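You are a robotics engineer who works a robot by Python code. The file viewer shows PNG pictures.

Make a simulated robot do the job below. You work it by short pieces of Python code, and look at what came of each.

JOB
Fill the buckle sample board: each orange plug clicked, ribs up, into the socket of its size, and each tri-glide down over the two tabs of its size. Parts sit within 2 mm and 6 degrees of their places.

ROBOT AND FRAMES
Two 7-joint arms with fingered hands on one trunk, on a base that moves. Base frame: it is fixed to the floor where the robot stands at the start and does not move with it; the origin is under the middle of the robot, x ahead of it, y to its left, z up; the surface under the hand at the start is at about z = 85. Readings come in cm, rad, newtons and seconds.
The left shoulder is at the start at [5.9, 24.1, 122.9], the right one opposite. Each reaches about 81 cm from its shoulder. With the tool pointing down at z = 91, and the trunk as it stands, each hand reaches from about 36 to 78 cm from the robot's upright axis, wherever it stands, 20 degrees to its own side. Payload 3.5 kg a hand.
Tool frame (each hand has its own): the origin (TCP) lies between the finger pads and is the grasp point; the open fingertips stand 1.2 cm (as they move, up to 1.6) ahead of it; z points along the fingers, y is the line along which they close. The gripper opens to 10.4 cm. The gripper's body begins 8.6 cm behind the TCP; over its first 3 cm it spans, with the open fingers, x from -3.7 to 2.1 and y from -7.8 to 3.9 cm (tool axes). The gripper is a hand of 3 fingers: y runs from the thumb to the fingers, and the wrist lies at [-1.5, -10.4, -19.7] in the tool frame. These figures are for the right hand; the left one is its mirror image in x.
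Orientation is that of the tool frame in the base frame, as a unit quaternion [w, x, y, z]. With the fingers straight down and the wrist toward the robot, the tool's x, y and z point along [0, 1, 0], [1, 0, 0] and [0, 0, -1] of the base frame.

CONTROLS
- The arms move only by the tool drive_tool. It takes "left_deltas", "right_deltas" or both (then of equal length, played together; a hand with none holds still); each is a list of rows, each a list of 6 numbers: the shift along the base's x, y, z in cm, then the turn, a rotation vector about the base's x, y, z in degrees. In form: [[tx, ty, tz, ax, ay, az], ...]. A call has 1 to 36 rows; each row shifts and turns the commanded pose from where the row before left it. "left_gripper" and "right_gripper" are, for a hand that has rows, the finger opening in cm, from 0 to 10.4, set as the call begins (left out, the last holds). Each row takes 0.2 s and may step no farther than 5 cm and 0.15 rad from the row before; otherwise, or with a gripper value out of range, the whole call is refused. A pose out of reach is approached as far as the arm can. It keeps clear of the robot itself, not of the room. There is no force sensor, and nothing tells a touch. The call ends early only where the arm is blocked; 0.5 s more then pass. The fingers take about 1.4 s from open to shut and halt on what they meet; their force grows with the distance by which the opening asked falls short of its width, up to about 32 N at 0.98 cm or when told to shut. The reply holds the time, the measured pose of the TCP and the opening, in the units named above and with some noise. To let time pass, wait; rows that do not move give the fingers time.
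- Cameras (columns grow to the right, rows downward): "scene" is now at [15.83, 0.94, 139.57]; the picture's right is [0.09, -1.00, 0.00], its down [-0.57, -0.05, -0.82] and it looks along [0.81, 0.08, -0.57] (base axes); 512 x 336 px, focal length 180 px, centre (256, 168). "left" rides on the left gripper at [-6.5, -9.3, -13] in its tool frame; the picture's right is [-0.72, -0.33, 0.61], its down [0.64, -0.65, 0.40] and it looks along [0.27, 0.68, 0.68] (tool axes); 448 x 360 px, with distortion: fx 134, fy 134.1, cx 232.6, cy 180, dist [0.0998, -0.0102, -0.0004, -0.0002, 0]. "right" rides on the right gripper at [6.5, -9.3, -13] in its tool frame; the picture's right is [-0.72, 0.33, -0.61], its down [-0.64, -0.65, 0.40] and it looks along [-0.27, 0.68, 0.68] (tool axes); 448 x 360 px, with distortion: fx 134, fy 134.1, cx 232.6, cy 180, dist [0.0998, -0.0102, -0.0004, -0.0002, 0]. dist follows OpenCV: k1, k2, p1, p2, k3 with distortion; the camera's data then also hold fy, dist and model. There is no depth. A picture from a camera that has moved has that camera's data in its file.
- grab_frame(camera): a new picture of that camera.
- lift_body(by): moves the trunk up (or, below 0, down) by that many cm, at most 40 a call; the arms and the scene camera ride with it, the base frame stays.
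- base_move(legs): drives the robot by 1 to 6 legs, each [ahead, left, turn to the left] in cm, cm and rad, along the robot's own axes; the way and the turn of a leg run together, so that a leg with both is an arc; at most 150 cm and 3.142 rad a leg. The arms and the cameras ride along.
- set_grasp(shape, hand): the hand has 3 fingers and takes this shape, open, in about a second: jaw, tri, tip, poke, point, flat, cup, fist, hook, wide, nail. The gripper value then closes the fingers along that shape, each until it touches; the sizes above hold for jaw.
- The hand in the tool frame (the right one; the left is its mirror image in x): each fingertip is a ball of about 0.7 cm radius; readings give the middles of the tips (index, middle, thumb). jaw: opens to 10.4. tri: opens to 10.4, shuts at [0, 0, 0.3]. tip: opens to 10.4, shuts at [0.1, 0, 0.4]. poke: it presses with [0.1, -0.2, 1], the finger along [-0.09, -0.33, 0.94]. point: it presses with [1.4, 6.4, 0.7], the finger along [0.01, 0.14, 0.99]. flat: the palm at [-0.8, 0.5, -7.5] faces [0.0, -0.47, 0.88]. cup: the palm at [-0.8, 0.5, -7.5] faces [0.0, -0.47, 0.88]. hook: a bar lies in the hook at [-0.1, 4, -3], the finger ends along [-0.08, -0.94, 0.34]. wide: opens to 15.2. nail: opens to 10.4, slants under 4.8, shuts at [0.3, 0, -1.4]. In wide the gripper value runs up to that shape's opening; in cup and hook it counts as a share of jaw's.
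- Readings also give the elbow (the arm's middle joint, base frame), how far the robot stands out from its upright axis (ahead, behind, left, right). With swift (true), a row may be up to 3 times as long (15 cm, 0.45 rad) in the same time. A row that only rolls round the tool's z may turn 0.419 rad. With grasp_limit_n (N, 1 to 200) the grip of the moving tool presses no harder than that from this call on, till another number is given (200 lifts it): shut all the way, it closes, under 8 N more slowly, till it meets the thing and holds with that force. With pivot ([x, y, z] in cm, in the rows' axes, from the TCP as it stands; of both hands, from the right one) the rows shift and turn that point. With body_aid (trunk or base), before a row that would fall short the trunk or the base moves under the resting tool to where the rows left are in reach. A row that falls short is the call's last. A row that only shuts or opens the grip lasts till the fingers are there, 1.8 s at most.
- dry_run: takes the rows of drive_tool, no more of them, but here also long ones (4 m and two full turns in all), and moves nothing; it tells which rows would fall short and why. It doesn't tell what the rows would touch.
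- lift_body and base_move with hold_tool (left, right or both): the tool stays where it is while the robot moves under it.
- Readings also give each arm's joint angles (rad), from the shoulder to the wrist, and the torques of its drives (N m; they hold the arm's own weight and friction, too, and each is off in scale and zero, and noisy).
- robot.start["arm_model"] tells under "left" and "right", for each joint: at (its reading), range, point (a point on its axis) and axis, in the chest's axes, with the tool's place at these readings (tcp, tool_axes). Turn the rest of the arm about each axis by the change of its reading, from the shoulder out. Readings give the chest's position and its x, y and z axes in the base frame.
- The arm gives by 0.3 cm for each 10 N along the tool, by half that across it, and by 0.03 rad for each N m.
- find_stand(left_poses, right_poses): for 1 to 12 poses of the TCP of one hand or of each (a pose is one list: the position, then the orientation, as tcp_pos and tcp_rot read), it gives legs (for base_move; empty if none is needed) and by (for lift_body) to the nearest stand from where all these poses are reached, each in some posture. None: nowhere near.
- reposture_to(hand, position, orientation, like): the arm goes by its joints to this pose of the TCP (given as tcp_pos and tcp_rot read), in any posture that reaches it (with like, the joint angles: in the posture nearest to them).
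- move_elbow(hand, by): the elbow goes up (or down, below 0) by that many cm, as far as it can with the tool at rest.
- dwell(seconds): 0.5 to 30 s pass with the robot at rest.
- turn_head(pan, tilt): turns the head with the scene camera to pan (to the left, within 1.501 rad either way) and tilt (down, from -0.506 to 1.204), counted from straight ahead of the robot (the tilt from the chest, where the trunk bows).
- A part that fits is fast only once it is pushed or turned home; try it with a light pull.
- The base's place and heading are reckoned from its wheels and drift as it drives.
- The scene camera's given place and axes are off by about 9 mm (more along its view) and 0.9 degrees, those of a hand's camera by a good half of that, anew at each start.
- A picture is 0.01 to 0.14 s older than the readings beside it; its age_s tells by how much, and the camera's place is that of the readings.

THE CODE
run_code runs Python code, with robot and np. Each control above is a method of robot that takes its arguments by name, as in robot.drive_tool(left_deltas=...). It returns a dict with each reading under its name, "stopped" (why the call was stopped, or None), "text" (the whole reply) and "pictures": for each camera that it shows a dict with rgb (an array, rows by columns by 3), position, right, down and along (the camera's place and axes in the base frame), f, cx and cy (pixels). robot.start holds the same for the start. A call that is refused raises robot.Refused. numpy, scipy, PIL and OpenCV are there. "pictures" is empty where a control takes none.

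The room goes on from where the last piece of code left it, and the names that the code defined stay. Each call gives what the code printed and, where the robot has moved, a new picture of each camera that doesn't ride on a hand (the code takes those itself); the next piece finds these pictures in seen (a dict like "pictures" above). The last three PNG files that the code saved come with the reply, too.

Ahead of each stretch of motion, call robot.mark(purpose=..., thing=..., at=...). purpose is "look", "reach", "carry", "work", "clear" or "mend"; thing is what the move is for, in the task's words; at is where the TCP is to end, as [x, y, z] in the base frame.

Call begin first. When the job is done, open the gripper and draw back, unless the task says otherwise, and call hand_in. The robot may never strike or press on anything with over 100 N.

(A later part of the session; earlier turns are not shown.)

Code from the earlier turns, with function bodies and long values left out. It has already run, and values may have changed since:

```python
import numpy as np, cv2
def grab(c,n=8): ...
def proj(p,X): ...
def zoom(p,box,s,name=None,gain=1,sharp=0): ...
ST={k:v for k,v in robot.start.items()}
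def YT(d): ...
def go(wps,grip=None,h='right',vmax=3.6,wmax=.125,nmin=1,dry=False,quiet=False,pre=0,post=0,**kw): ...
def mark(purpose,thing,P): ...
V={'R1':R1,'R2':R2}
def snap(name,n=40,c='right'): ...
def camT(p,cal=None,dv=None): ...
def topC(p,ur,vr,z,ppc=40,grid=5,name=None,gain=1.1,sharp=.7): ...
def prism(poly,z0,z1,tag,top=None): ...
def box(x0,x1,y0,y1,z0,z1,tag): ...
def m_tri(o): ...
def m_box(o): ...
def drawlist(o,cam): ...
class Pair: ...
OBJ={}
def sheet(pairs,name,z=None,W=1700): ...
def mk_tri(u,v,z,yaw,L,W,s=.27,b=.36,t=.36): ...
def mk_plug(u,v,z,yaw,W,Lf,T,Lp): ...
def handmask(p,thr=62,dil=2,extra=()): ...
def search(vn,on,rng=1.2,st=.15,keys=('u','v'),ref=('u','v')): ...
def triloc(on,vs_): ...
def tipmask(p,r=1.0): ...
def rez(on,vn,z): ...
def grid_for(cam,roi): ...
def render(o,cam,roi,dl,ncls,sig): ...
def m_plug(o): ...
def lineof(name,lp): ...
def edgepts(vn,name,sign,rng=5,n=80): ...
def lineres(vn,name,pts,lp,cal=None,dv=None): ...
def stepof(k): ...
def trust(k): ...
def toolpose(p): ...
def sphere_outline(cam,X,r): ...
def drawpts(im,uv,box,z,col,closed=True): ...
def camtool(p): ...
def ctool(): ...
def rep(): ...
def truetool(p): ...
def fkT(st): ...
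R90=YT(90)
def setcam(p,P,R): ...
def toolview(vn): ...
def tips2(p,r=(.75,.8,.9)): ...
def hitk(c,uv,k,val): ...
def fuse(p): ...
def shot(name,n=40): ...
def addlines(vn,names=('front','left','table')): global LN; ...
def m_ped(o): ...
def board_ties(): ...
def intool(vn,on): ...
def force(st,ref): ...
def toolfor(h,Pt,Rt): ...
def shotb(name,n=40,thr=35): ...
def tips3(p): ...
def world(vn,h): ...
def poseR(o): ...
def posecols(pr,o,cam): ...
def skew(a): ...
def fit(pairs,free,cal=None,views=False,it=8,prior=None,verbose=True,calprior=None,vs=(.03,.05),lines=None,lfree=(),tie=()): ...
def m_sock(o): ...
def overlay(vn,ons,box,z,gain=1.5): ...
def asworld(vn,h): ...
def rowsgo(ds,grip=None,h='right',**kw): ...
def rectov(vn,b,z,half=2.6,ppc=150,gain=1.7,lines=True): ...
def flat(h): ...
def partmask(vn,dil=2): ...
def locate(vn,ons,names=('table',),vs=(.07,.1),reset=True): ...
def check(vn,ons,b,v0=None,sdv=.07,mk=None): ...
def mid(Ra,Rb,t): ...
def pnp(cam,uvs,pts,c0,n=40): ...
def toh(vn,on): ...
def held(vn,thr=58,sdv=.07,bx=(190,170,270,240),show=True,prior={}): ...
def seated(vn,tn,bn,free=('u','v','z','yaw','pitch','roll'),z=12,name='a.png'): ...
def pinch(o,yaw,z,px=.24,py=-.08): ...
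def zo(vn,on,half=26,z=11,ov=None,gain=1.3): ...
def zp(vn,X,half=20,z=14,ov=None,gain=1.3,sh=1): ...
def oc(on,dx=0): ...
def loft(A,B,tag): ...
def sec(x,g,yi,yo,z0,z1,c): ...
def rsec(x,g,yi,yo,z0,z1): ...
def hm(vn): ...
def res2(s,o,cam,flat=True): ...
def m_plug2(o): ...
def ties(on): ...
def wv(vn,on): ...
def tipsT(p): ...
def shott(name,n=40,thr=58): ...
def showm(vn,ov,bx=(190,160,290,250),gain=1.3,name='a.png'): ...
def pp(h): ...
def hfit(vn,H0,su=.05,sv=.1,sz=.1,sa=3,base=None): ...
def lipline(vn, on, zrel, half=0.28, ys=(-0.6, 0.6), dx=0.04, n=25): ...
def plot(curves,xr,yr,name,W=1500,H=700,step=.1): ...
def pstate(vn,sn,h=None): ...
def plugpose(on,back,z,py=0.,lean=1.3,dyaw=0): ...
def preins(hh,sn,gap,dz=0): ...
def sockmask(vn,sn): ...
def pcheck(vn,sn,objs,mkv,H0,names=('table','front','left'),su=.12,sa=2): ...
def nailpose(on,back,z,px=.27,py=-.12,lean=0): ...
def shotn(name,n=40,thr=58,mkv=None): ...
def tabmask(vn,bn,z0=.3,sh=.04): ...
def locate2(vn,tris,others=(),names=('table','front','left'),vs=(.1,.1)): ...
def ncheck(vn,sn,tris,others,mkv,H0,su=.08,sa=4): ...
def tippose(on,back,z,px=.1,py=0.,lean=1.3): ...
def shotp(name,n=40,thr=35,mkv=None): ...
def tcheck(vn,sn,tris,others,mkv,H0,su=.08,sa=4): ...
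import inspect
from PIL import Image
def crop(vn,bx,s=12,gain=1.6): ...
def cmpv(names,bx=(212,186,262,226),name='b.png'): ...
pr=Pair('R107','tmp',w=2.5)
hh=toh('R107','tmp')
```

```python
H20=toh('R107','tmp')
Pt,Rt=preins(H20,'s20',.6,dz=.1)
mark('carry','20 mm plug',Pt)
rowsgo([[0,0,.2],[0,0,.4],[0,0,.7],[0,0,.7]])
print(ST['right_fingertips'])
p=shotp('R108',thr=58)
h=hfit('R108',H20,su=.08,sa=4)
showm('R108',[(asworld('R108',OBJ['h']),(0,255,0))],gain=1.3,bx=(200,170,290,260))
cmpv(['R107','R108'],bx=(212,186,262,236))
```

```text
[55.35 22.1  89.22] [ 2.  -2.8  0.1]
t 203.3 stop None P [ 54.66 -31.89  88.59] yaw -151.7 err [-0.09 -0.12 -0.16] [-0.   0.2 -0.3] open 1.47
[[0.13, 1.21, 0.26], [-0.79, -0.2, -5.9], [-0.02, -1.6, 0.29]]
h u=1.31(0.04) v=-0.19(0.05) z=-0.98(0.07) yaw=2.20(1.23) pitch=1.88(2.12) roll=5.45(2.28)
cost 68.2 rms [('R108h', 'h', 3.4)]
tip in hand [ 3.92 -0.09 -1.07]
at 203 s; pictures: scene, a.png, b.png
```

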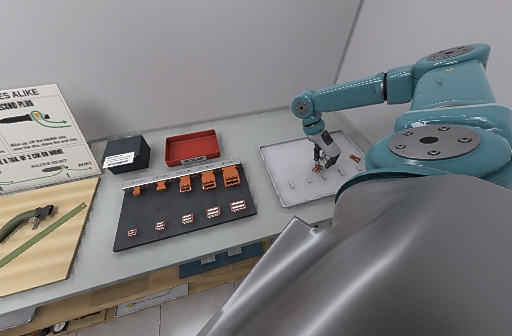

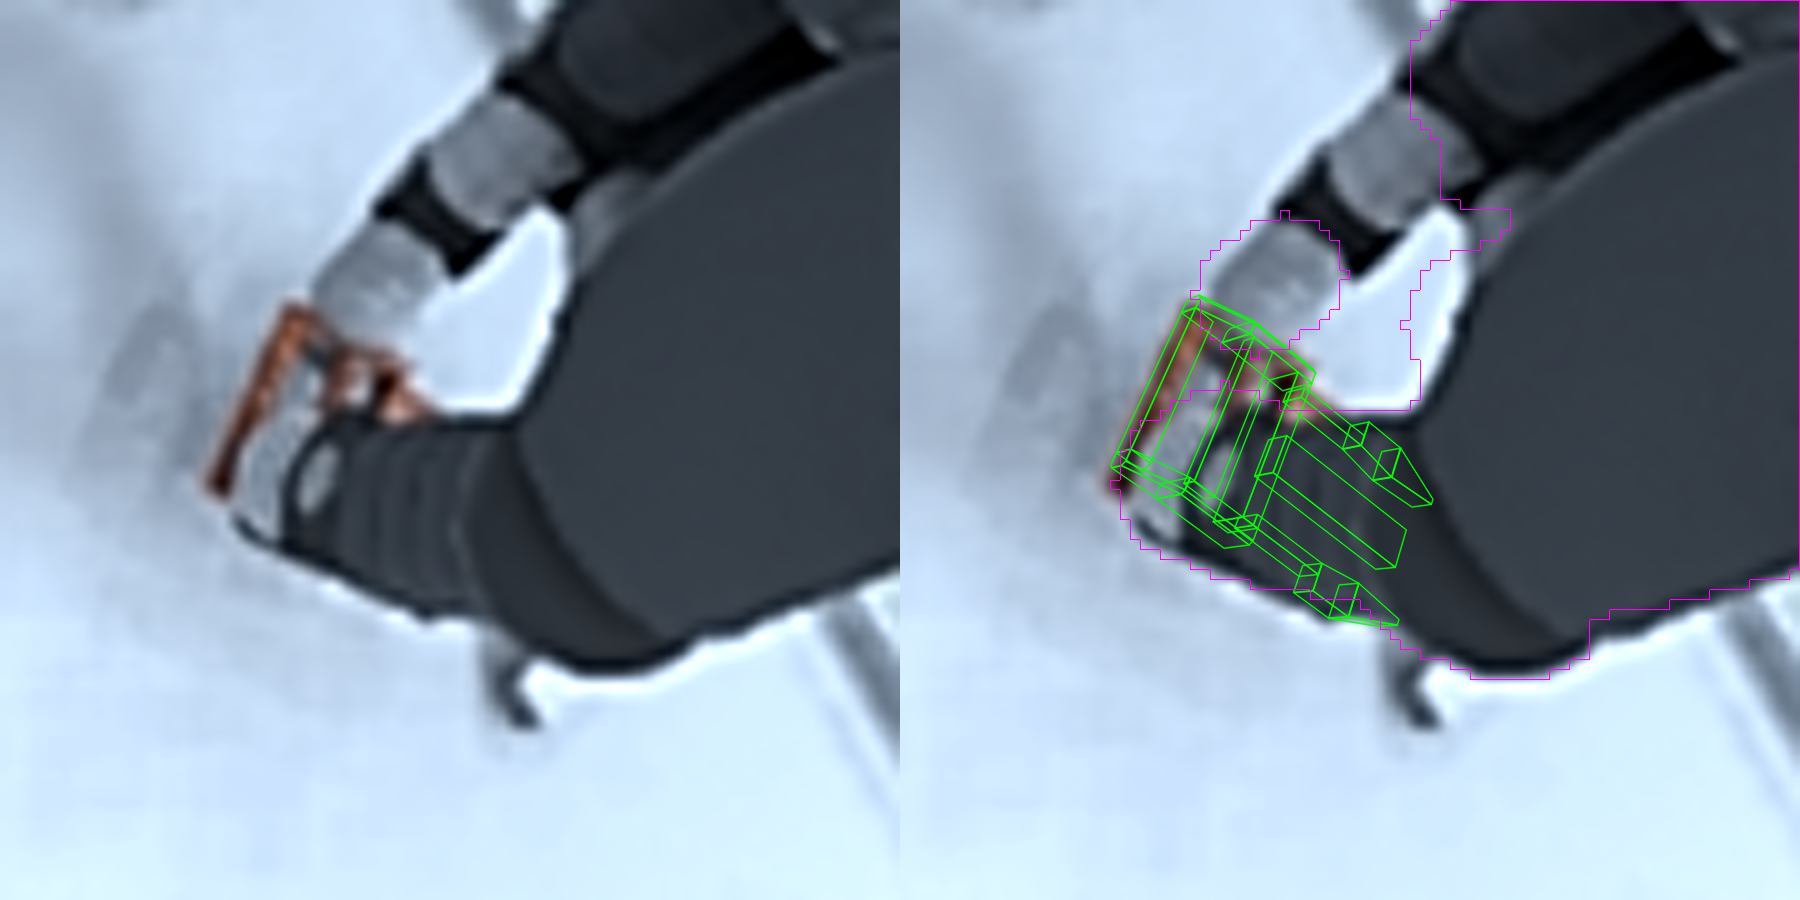

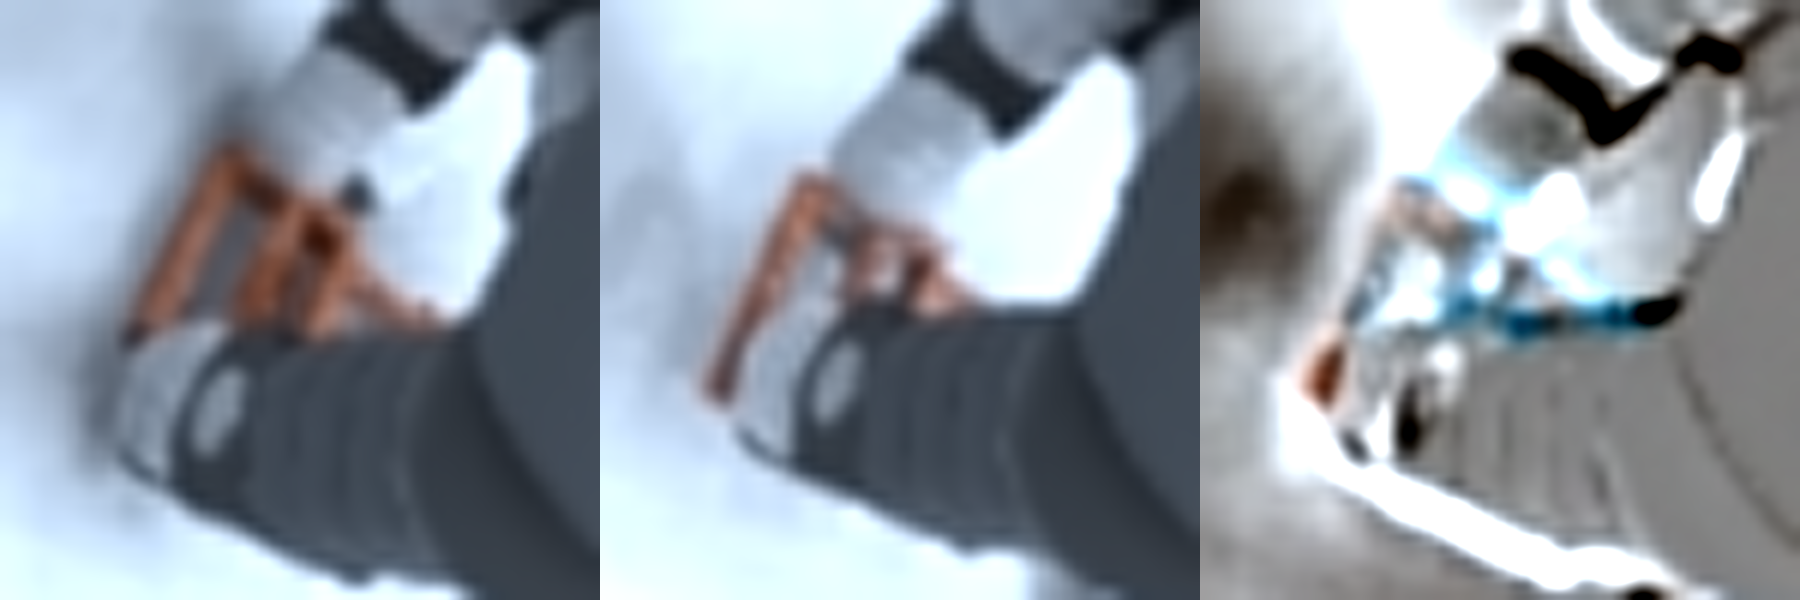

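```python
best=[]
p=V['R108']
# orange-only mask is more reliable here
for roll in [15,30,45]:
    H=dict(H20,u=1.3,v=-.2,z=-1.1,roll=roll)
    OBJ['h']=dict(H)
    pri={('h','u'):(H['u'],.2),('h','v'):(H['v'],.3),('h','z'):(H['z'],.3),('h','yaw'):(0,8),('h','pitch'):(3,10),('h','roll'):(roll,15)}
    m=np.zeros_like(V['R108']['mask']);
    V['R108h']['mask_old']=V['R108h'].get('mask_old',V['R108h']['mask'].copy())
    im=p['img'];orange=(im[...,0]-im[...,2])>5
    V['R108h']['mask']=V['R108h']['mask_old']&~cv2.dilate(orange.astype(np.uint8),np.ones((2,2),np.uint8)).astype(bool)
    pr=Pair('R108h','h',w=2.5)
    c=fit([pr],{'h':['u','v','z','yaw','pitch','roll']},it=12,prior=pri);best.append((c,dict(OBJ['h'])))
best.sort(key=lambda x:x[0]);OBJ['h']=best[0][1]
showm('R108',[(asworld('R108',OBJ['h']),(0,255,0))],gain=1.3,bx=(200,170,290,260))
for vn in ['R%d'%i for i in range(80,93)]:
    st=V[vn]['st'];print(vn,st['t'],st['right_shape'],st['right_opening'],np.round(V[vn]['cmd'][0],2),st['right_fingertips'])
ims=[np.ascontiguousarray(zoom(V['R%d'%i],(205,175,275,235),6,None,1.4,.6)) for i in range(83,91)]
for i,im in enumerate(ims): cv2.putText(im,'R%d'%(83+i),(3,14),0,.5,(255,255,0),1)
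Image.fromarray(np.vstack([np.hstack(ims[:4]),np.hstack(ims[4:])])).save('b.png')
```

```text
h u=1.37(0.07) v=-0.18(0.10) z=-1.18(0.14) yaw=5.57(1.60) pitch=1.64(2.33) roll=16.48(2.85)
cost 88.9 rms [('R108h', 'h', 3.4)]
h u=1.32(0.08) v=-0.24(0.10) z=-1.12(0.14) yaw=6.54(1.51) pitch=2.52(2.10) roll=19.30(2.76)
cost 86.7 rms [('R108h', 'h', 3.4)]
h u=1.34(0.08) v=-0.22(0.10) z=-1.15(0.14) yaw=6.37(1.42) pitch=2.34(2.03) roll=19.51(2.87)
cost 86.3 rms [('R108h', 'h', 3.4)]
R80 156.3 tri 4.11 [56.1   0.49 88.84] [[0.87, 2.29, 0.44], [-0.96, 2.44, 0.41], [-0.33, -3.55, 0.33]]
R81 158.7 tri 6.06 [55.5  -1.41 91.44] [[0.73, 3.72, 0.37], [-0.96, 3.67, 0.41], [-0.01, -3.79, 0.34]]
R82 160.9 tri 0.67 [ 49.84 -23.28  87.9 ] [[0.92, 0.88, 0.47], [-0.88, 0.9, 0.41], [-0.01, -1.36, 0.31]]
R83 162.9 tri 0.33 [ 48.19 -23.75  87.24] [[0.78, 0.79, 0.34], [-0.87, 0.92, 0.4], [0.02, -0.98, 0.3]]
R84 164.1 tri 0.26 [ 47.09 -23.95  87.21] [[0.93, 0.79, 0.45], [-0.82, 0.68, 0.39], [0.04, -1.08, 0.28]]
R85 168.0 nail 4.53 [ 47.68 -23.64  86.2 ] [[0.16, 2.64, -1.42], [-0.98, -0.37, -4.83], [0.14, -3.07, -1.2]]
R86 169.7 nail 3.98 [ 47.62 -23.54  84.65] [[0.16, 2.64, -1.42], [-0.8, -0.39, -4.69], [0.25, -2.78, -1.49]]
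R87 170.4 nail 3.18 [ 47.62 -23.54  84.65] [[0.23, 2.02, -1.46], [-0.8, -0.39, -4.69], [0.23, -2.38, -1.55]]
R88 171.5 nail 2.83 [ 47.82 -23.34  86.75] [[0.23, 2.02, -1.46], [-0.92, -0.45, -5.41], [0.16, -2.33, -1.5]]
R89 174.6 nail 2.88 [54.95 14.8  87.18] [[0.23, 2.02, -1.46], [-0.88, -0.36, -5.58], [0.16, -2.33, -1.5]]
R90 175.9 nail 2.62 [56.8  14.97 87.15] [[0.3, 1.82, -1.51], [-0.96, -0.41, -5.38], [0.22, -2.24, -1.52]]
R91 175.9 nail 2.62 [56.8  14.97 87.15] [[0.3, 1.82, -1.51], [-0.96, -0.41, -5.38], [0.22, -2.24, -1.52]]
R92 182.4 tip 3.98 [55.29 14.92 88.9 ] [[0.01, 2.82, 0.35], [-0.89, -0.4, -4.73], [0.06, -2.95, 0.29]]
at 203 s; pictures: a.png, b.png
```

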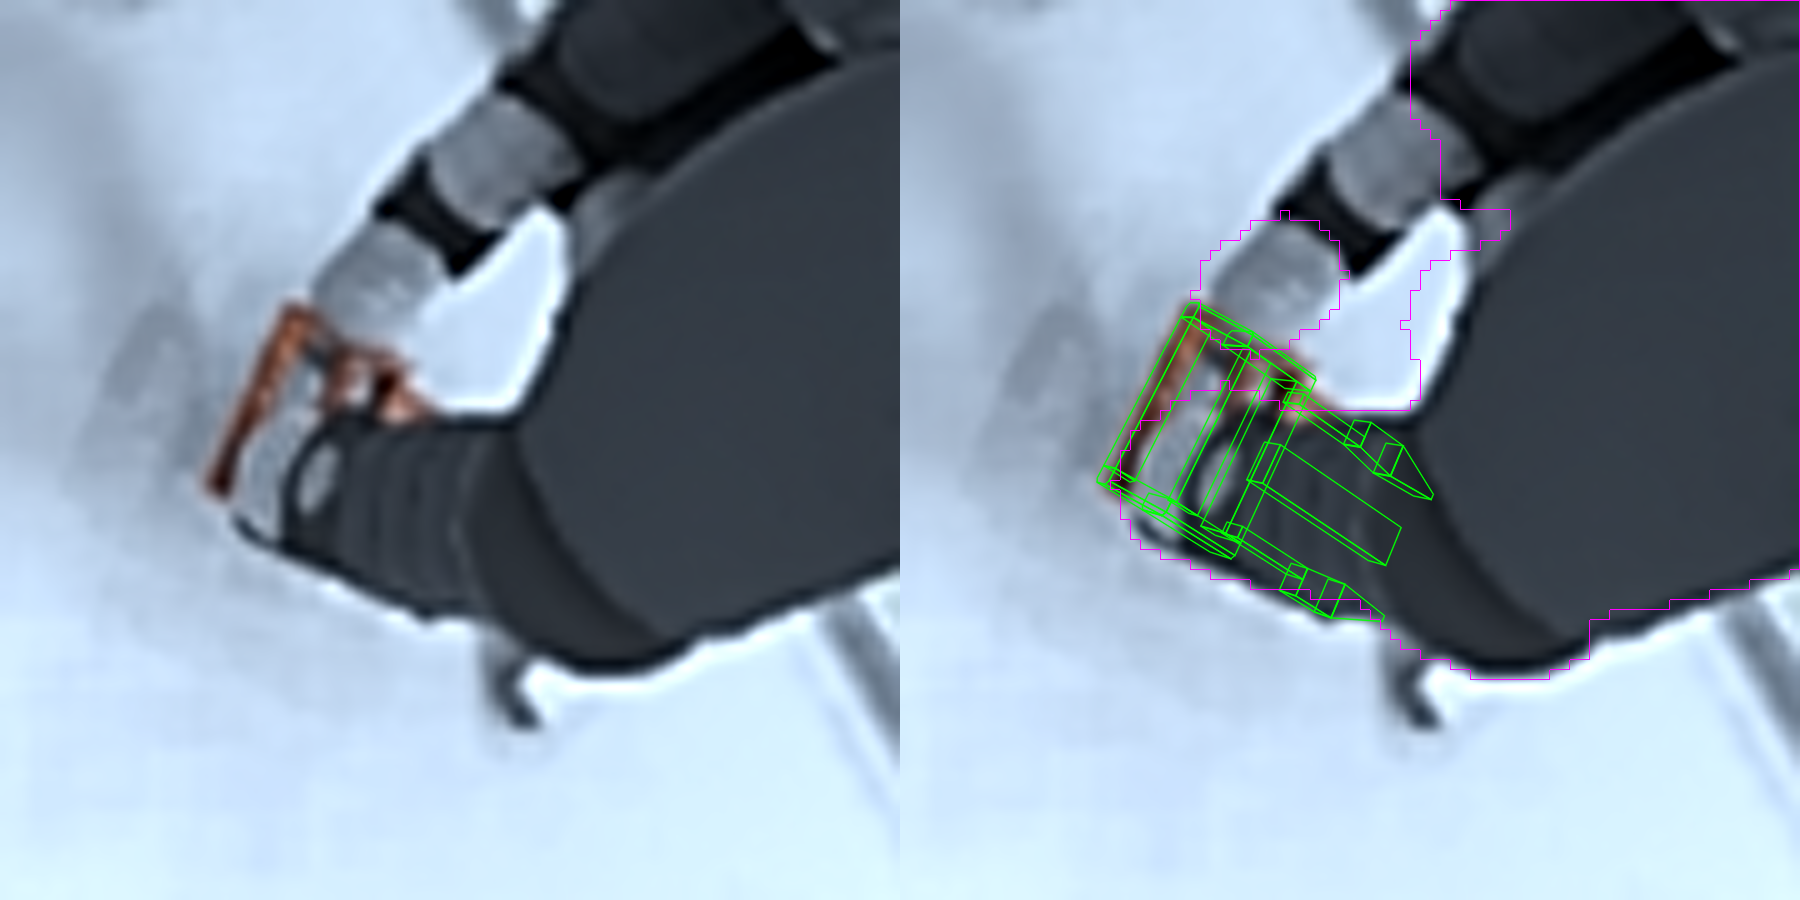

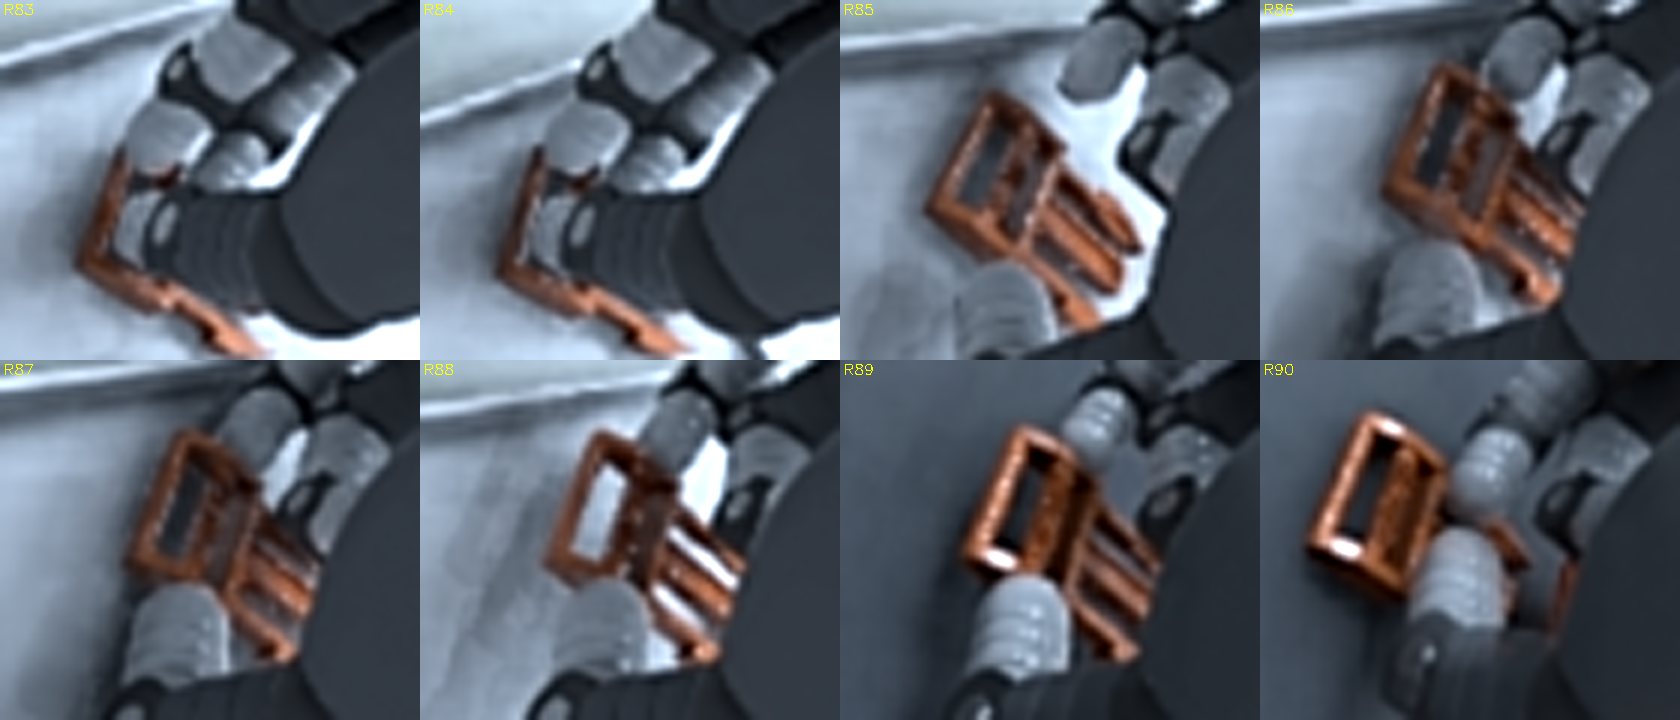

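```python
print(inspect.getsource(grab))
ps=grab('scene',30) 
print(type(ps))
V['S108']=ps
uv=proj(camT(ps),np.array([54.7,-31.5,87.5]));print(uv)
x,y=int(uv[0]),int(uv[1])
a=zoom(ps,(x-18,y-18,x+18,y+18),22,None,1.2,1)
b=zoom(V['R108'],(210,185,260,235),16,None,1.4,1.2)
Image.fromarray(np.hstack([cv2.resize(a,(800,800)),b])).save('a.png')
r=robot.grab_frame(camera='right');print(r.get('right_fingertips'),r.get('right_opening'))
```

```text
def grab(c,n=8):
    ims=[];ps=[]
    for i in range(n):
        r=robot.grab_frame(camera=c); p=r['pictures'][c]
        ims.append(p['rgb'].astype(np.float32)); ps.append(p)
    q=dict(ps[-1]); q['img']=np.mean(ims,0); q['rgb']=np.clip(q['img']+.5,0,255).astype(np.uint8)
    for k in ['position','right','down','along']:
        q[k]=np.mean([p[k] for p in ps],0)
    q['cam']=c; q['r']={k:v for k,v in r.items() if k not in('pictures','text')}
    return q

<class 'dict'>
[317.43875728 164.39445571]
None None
at 203 s; pictures: a.png
```

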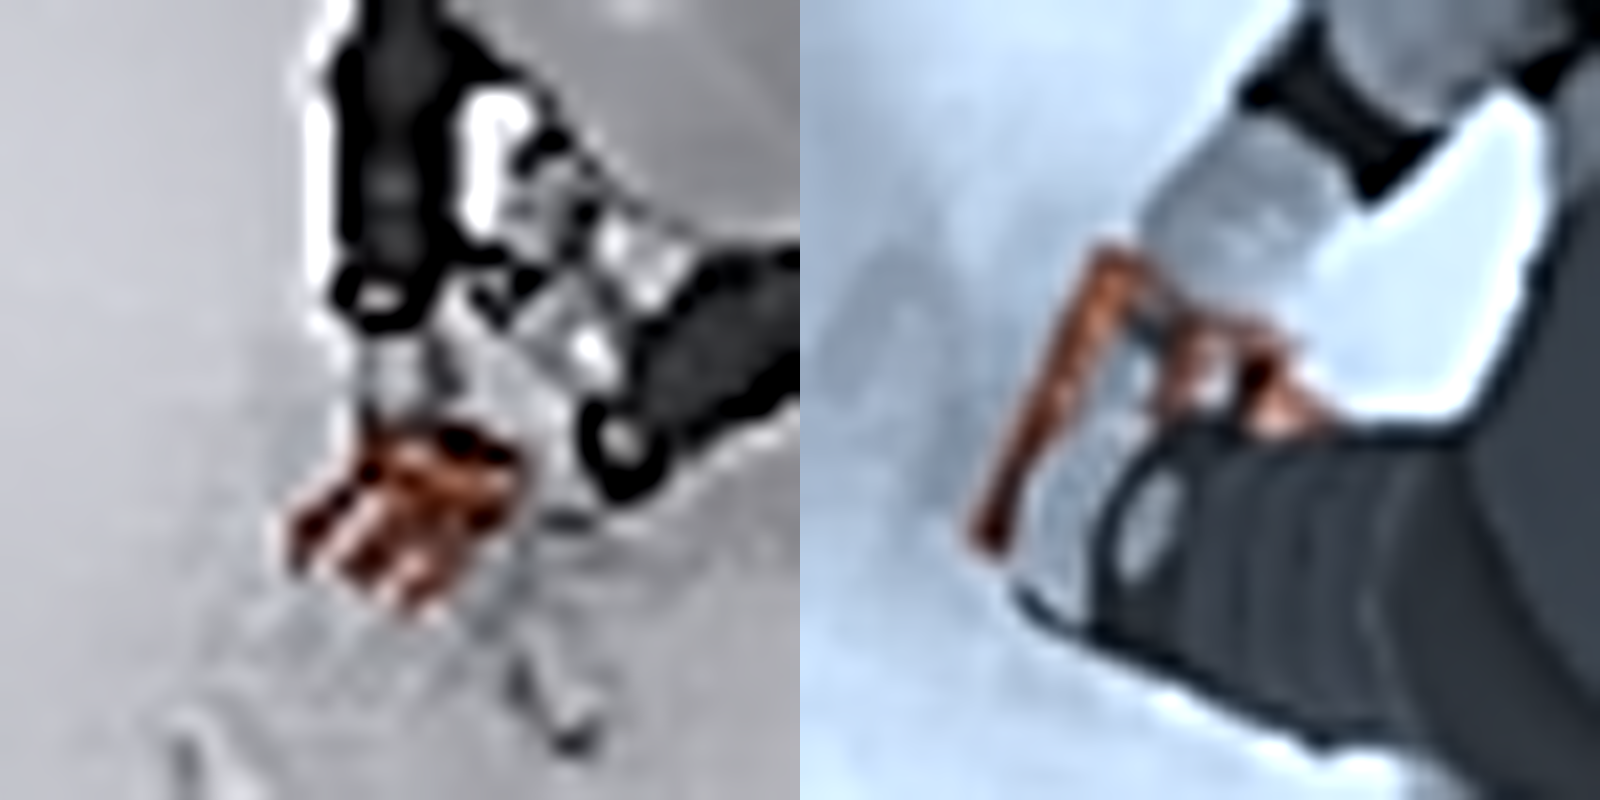

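```python
V['S108']['dv']=np.zeros(6);V['S108']['mask']=np.zeros(ps['img'].shape[:2],bool)
V['S108']['mask']=(ps['img'].mean(2)<95)&((ps['img'][...,0]-ps['img'][...,2])<8)
V['R108']['mask_old']=V['R108'].get('mask_old',V['R108']['mask'].copy());V['R108']['mask']=V['R108h']['mask'].copy()
locate('R108',['p15'],names=('table',))
fit([Pair('S108','p15')],{},views=['S108'],vs=(.3,.3),it=6)
res=[]
for pit in [0,20,40]:
  for roll in [0,20]:
    H=dict(H20,u=1.3,v=-.2,z=-1.1-pit*.02,roll=roll,pitch=pit,yaw=3)
    OBJ['tmp']=asworld('R108',H);o=dict(OBJ['tmp'])
    pri={('tmp',k):(o[k],s) for k,s in zip(['u','v','z','yaw','pitch','roll'],[.3,.3,.3,10,15,15])}
    prs=[Pair('R108','tmp',w=2.5),Pair('S108','tmp',w=1.5)]
    c=fit(prs,{'tmp':['u','v','z','yaw','pitch','roll']},it=12,prior=pri,verbose=False);res.append((c,dict(OBJ['tmp'])))
    hh=toh('R108','tmp');print(pit,roll,round(c,1),[round(p.rms,1) for p in prs],{k:round(float(hh[k]),2) for k in ['u','v','z','yaw','pitch','roll']})
res.sort(key=lambda x:x[0]);OBJ['tmp']=res[0][1];sheet([Pair('R108','tmp',w=2.5),Pair('S108','tmp',w=1.5)],'a.png',z=14)
```

```text
lines [0.08]
R108 [-0.01  0.03 -0.09  0.02  0.06 -0.16]; cost 24.6 rms [('R108', 'p15', 3.2)]
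tool [ 54.69 -31.87  88.66] minus cmd [-0.06 -0.1  -0.09]
S108 [ 0.02 -0.06 -0.02  0.07  0.03 -0.04]; cost 11.8 rms [('S108', 'p15', 4.7)]
0 0 122.5 [np.float64(3.5), np.float64(4.8)] {'u': 1.4, 'v': -0.16, 'z': -1.16, 'yaw': 3.03, 'pitch': -2.37, 'roll': 13.28}
0 20 124.1 [np.float64(3.5), np.float64(4.9)] {'u': 1.37, 'v': -0.21, 'z': -1.1, 'yaw': 3.58, 'pitch': -1.76, 'roll': 14.32}
20 0 119.7 [np.float64(3.4), np.float64(4.9)] {'u': 1.43, 'v': -0.1, 'z': -1.29, 'yaw': 4.8, 'pitch': 1.77, 'roll': 14.44}
20 20 121.8 [np.float64(3.4), np.float64(4.9)] {'u': 1.4, 'v': -0.15, 'z': -1.23, 'yaw': 5.2, 'pitch': 2.11, 'roll': 15.91}
40 0 122.0 [np.float64(4.2), np.float64(4.7)] {'u': 1.39, 'v': -0.11, 'z': -2.1, 'yaw': 0.83, 'pitch': 45.5, 'roll': -2.43}
40 20 131.3 [np.float64(4.3), np.float64(4.7)] {'u': 1.33, 'v': -0.07, 'z': -2.08, 'yaw': 3.73, 'pitch': 47.48, 'roll': 6.93}
at 203 s; pictures: a.png
```

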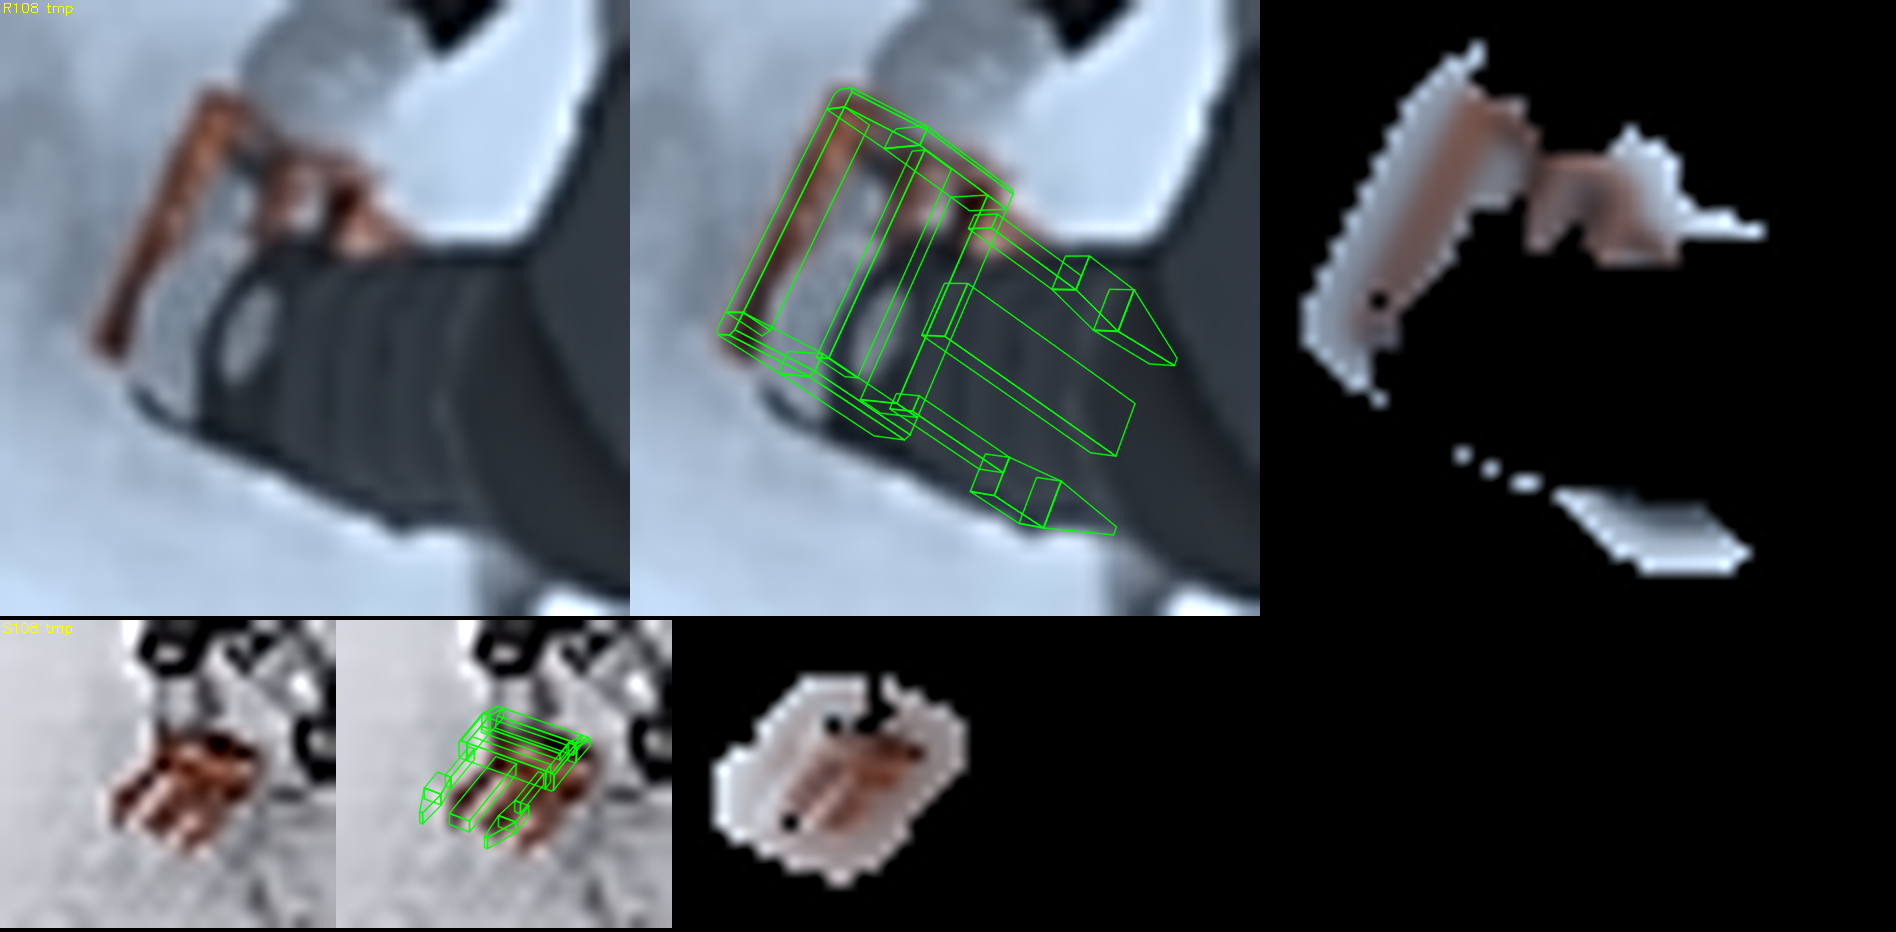

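```python
H20b=toh('R108','tmp')
def visible(on,tmin=100,names=None):
    out=[]
    for vn,p in V.items():
        if vn.endswith('h') or p.get('cam')!='right' or 'st' not in p or p['st']['t']<tmin: continue
        cam=camT(p);o=OBJ[on];X=np.array([o['u'],o['v'],o['z']]);d=X-cam['position']
        if d@cam['along']<1: continue
        m=proj(cam,X)
        if not(15<m[0]<433 and 15<m[1]<345): continue
        if 'mask' in p and p['mask'][int(m[1])-6:int(m[1])+7,int(m[0])-6:int(m[0])+7].any(): continue
        s=np.linalg.norm(proj(cam,X+[0,.5,0])-proj(cam,X-[0,.5,0]))
        out.append((round(float(s),1),vn,np.round(m)))
    return sorted(out,key=lambda x:-x[0])
vv=visible('r32');print(vv)
ims=[]
for x in vv[:3]+[y for y in vv if y[1] in('R104','R108','R105')]:
    o=OBJ['r32'];X=[o['u'],o['v'],o['z']-.3]
    a=zp(x[1],X,half=18,z=9,gain=1.0,sh=.8);b=zp(x[1],X,half=18,z=9,ov=[('r32',(255,0,0))],gain=1.0)
    im=np.ascontiguousarray(np.vstack([cv2.resize(a,(324,324)),cv2.resize(b,(324,324))]));cv2.putText(im,x[1],(3,14),0,.5,(255,0,0),1);ims.append(im)
Image.fromarray(np.hstack(ims)).save('a.png')
```

```text
[(874.6, 'R78', array([270.,  99.])), (9.3, 'R106', array([294., 284.])), (9.3, 'R107', array([293., 285.])), (9.1, 'R105', array([293., 282.])), (8.5, 'R104', array([285., 278.])), (8.4, 'R108', array([279., 282.])), (5.7, 'R59', array([206., 176.])), (5.7, 'R60', array([212., 171.])), (5.7, 'R61', array([211., 172.])), (5.7, 'R62', array([212., 172.])), (5.7, 'R64', array([203., 179.])), (5.6, 'R63', array([211., 171.])), (3.8, 'R47', array([366., 296.])), (3.8, 'R48', array([366., 296.])), (3.7, 'R46', array([359., 294.])), (3.3, 'R56', array([409., 336.])), (3.2, 'R54', array([400., 334.])), (3.2, 'R55', array([402., 334.])), (3.2, 'R57', array([409., 336.]))]
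at 203 s; pictures: a.png
```

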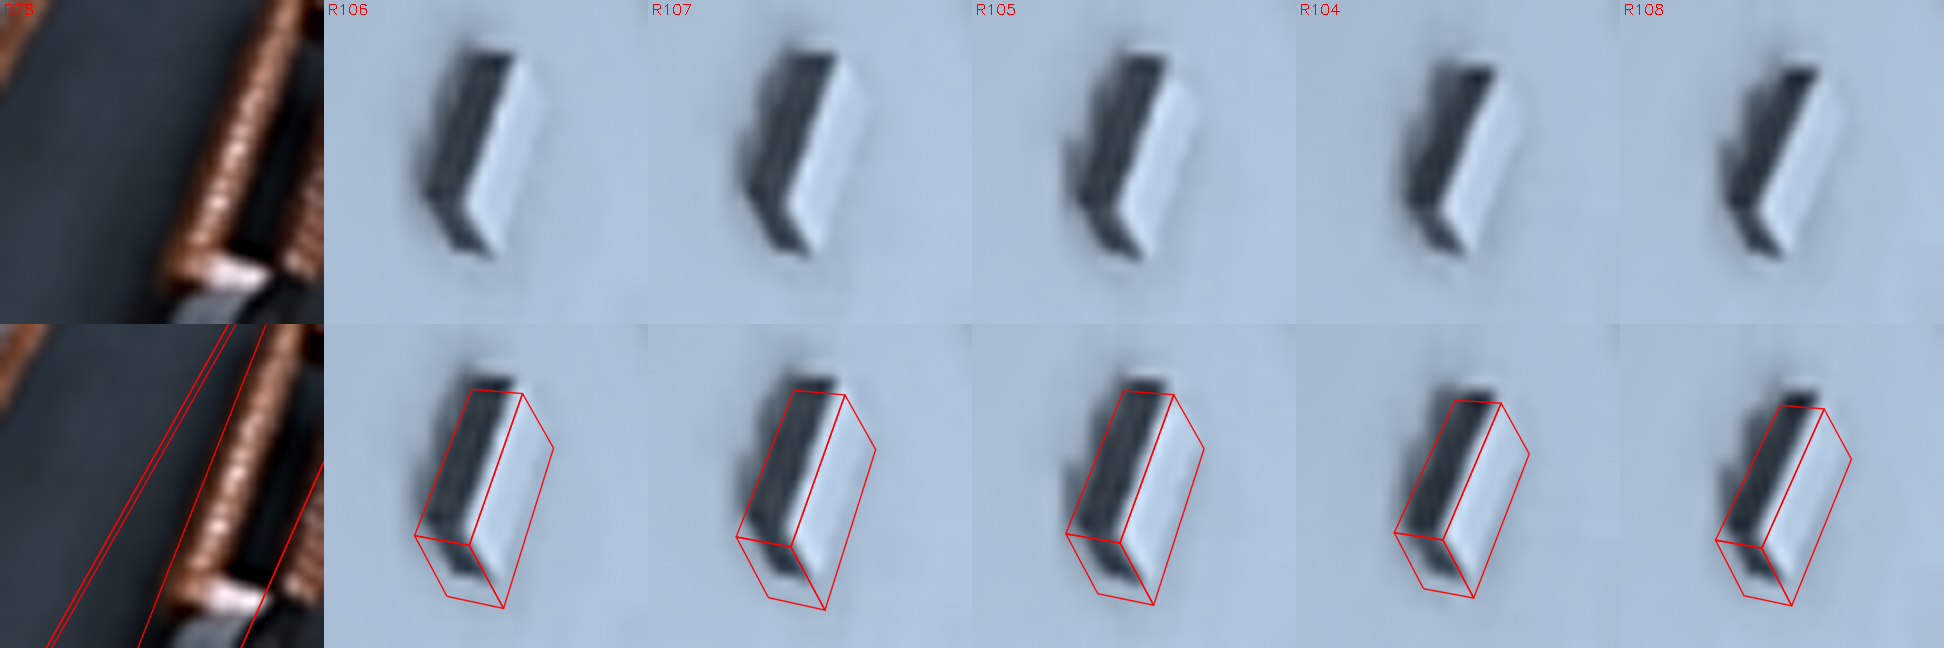

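```python
OBJ['r32'].update(u=51.5,v=-19.7,h=.67,W=2.5)
vs=['R104','R105','R108','R59','R62','R64']
for vn in ['R85','R86','R82','R43','R44']:
    if vn in V: print(vn,np.round(proj(camT(V[vn]),np.array([51.5,-19.7,86.1]))))
prs=[Pair(v,'r32',pad=4) for v in vs]
fit(prs,{'r32':['u','v','z','h','W','L','yaw']},it=12,prior={('r32','yaw'):(-.28,1),('r32','L'):(.8,.1),('r32','z'):(86.15,.1)},tie=[({('r32','z'):1,('r32','h'):-1},85.48,.02)])
sheet(prs,'a.png',z=9)
```

```text
R85 [264. 228.]
R86 [272. 224.]
R82 [248. 211.]
R43 [538. -88.]
R44 [ 559. -104.]
r32 u=51.64(0.02) v=-19.80(0.02) z=86.26(0.02) h=0.80(0.02) W=2.56(0.04) L=0.82(0.03) yaw=-0.16(0.44)
cost 174.2 rms [('R104', 'r32', 5.0), ('R105', 'r32', 4.7), ('R108', 'r32', 4.8), ('R59', 'r32', 7.1), ('R62', 'r32', 7.3), ('R64', 'r32', 7.0)]
at 203 s; pictures: a.png
```

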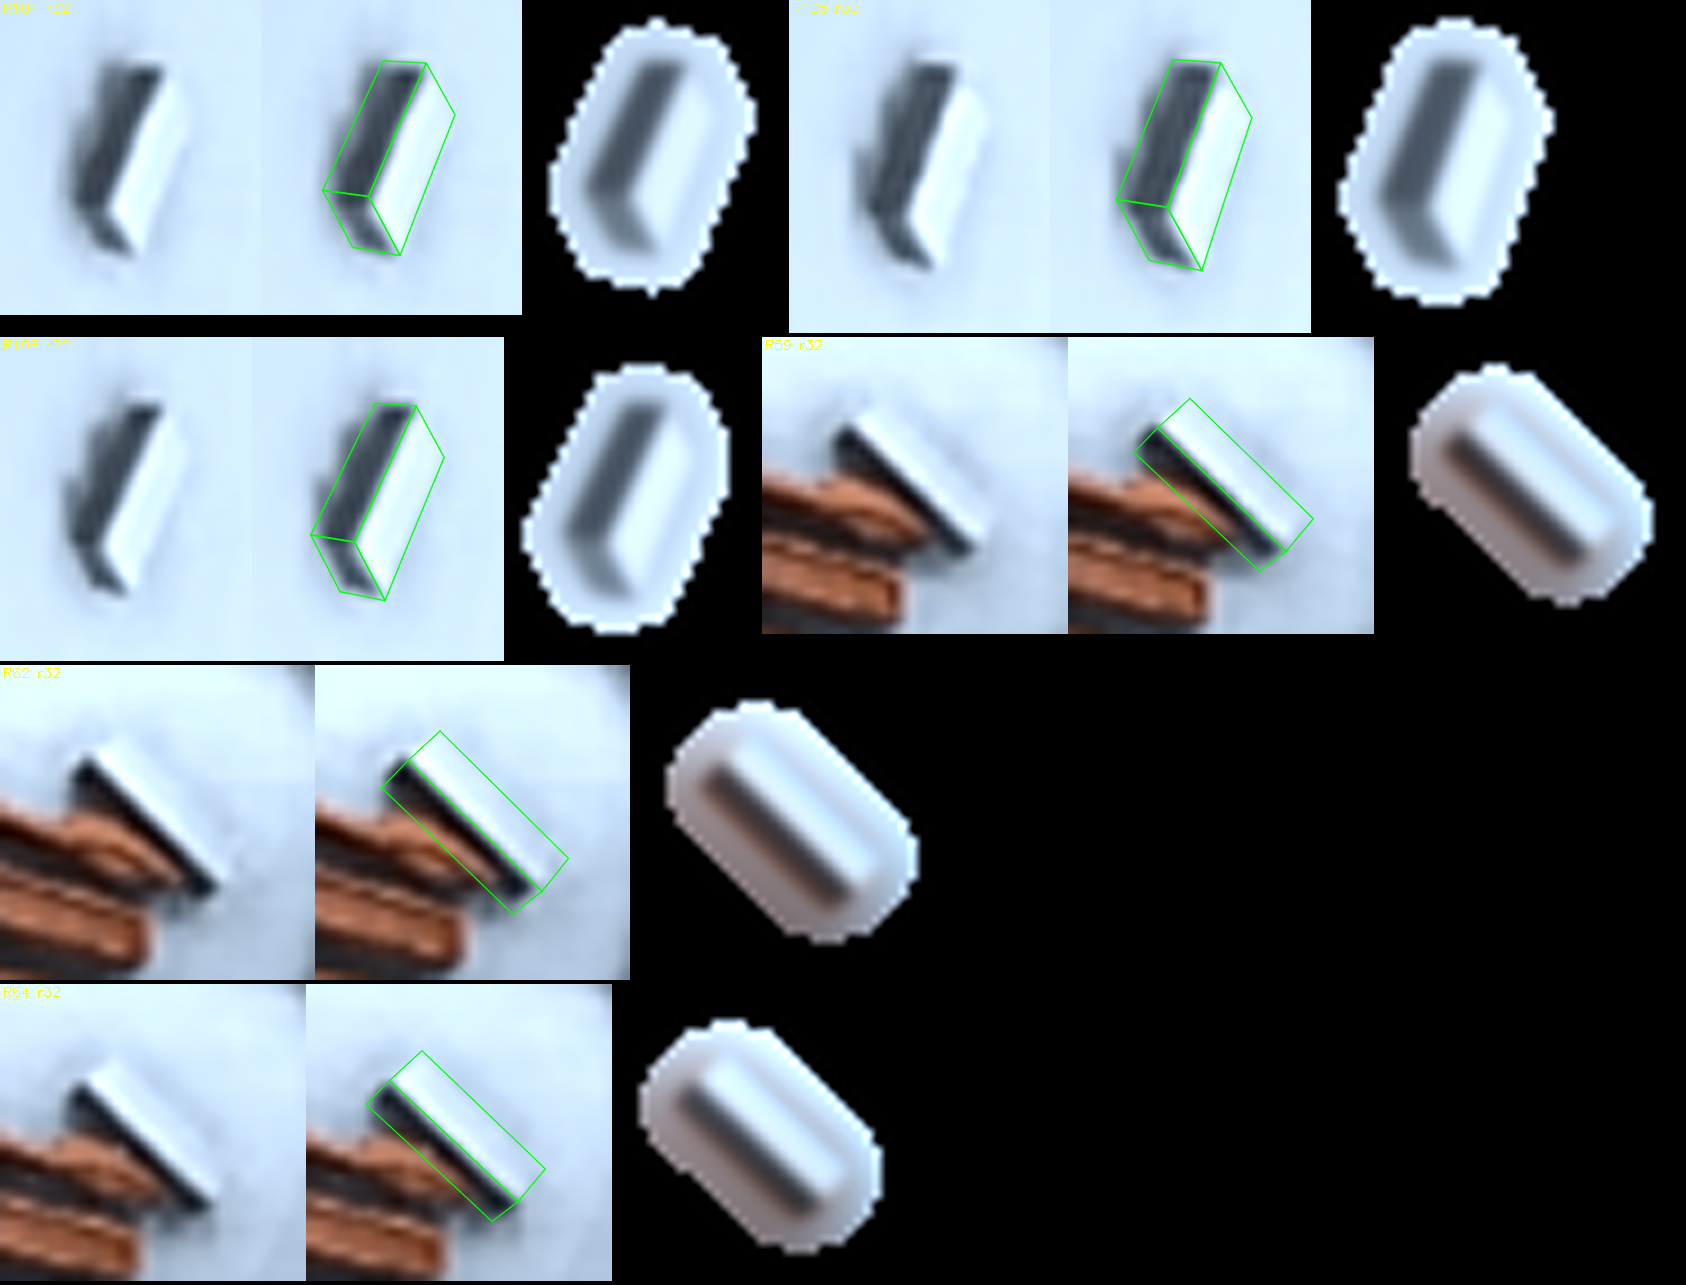

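```python
for k in ['r20','r38','r25','r15']: OBJ[k].update(z=86.27,h=.8)
Hh=dict(H20b,u=1.4,v=-.14,z=-1.22,yaw=4.3,pitch=1,roll=14)
Rr=YT(90-.28-Hh['yaw']);Pr=np.array([50.86,-19.80,0])-(Rr@R90.T)@np.array([Hh['u'],Hh['v'],0]);Pr[2]=88.65
print(Pr)
wps=[(np.array([53.2,-27.5,89.15]),YT(165)),(Pr+[.5,-1.3,.4],YT(100)),(Pr,Rr)]
go(wps,dry=True,wmax=.11)
```

```text
[ 49.4756496  -19.54865568  88.65      ]
22 every row is in reach
right fingertips at the last pose, as now bent (base frame): [[52.7, -1.8, 88.2], [53.9, -3.1, 94.4], [53.6, -4.5, 88.2]]
at 203 s; pictures: scene
```

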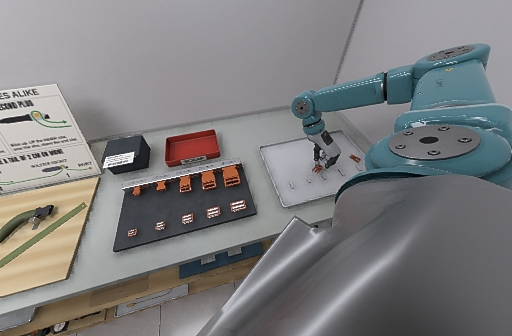

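```python
mark('mend','20 mm plug',Pr-[0,0,.7])
go(wps,wmax=.115,post=0)
print(ST['right_fingertips'])
p=shotp('R109',thr=58)
Image.fromarray(np.hstack([zoom(p,(0,0,448,360),2,None,1.1),cv2.resize(zoom(p,(195,165,285,255),8,None,1.2,.7),(720,720))])).save('a.png')
cmpv(['R108','R109'],bx=(212,186,262,236))
```

```text
t 207.8 stop None P [ 49.48 -19.79  88.67] yaw 85.4 err [ 0.   -0.24  0.02] [ 0.  0. -0.] open 1.47
[[0.08, 1.17, 0.41], [-0.79, -0.2, -5.9], [0.05, -1.61, 0.35]]
at 208 s; pictures: scene, a.png, b.png
```

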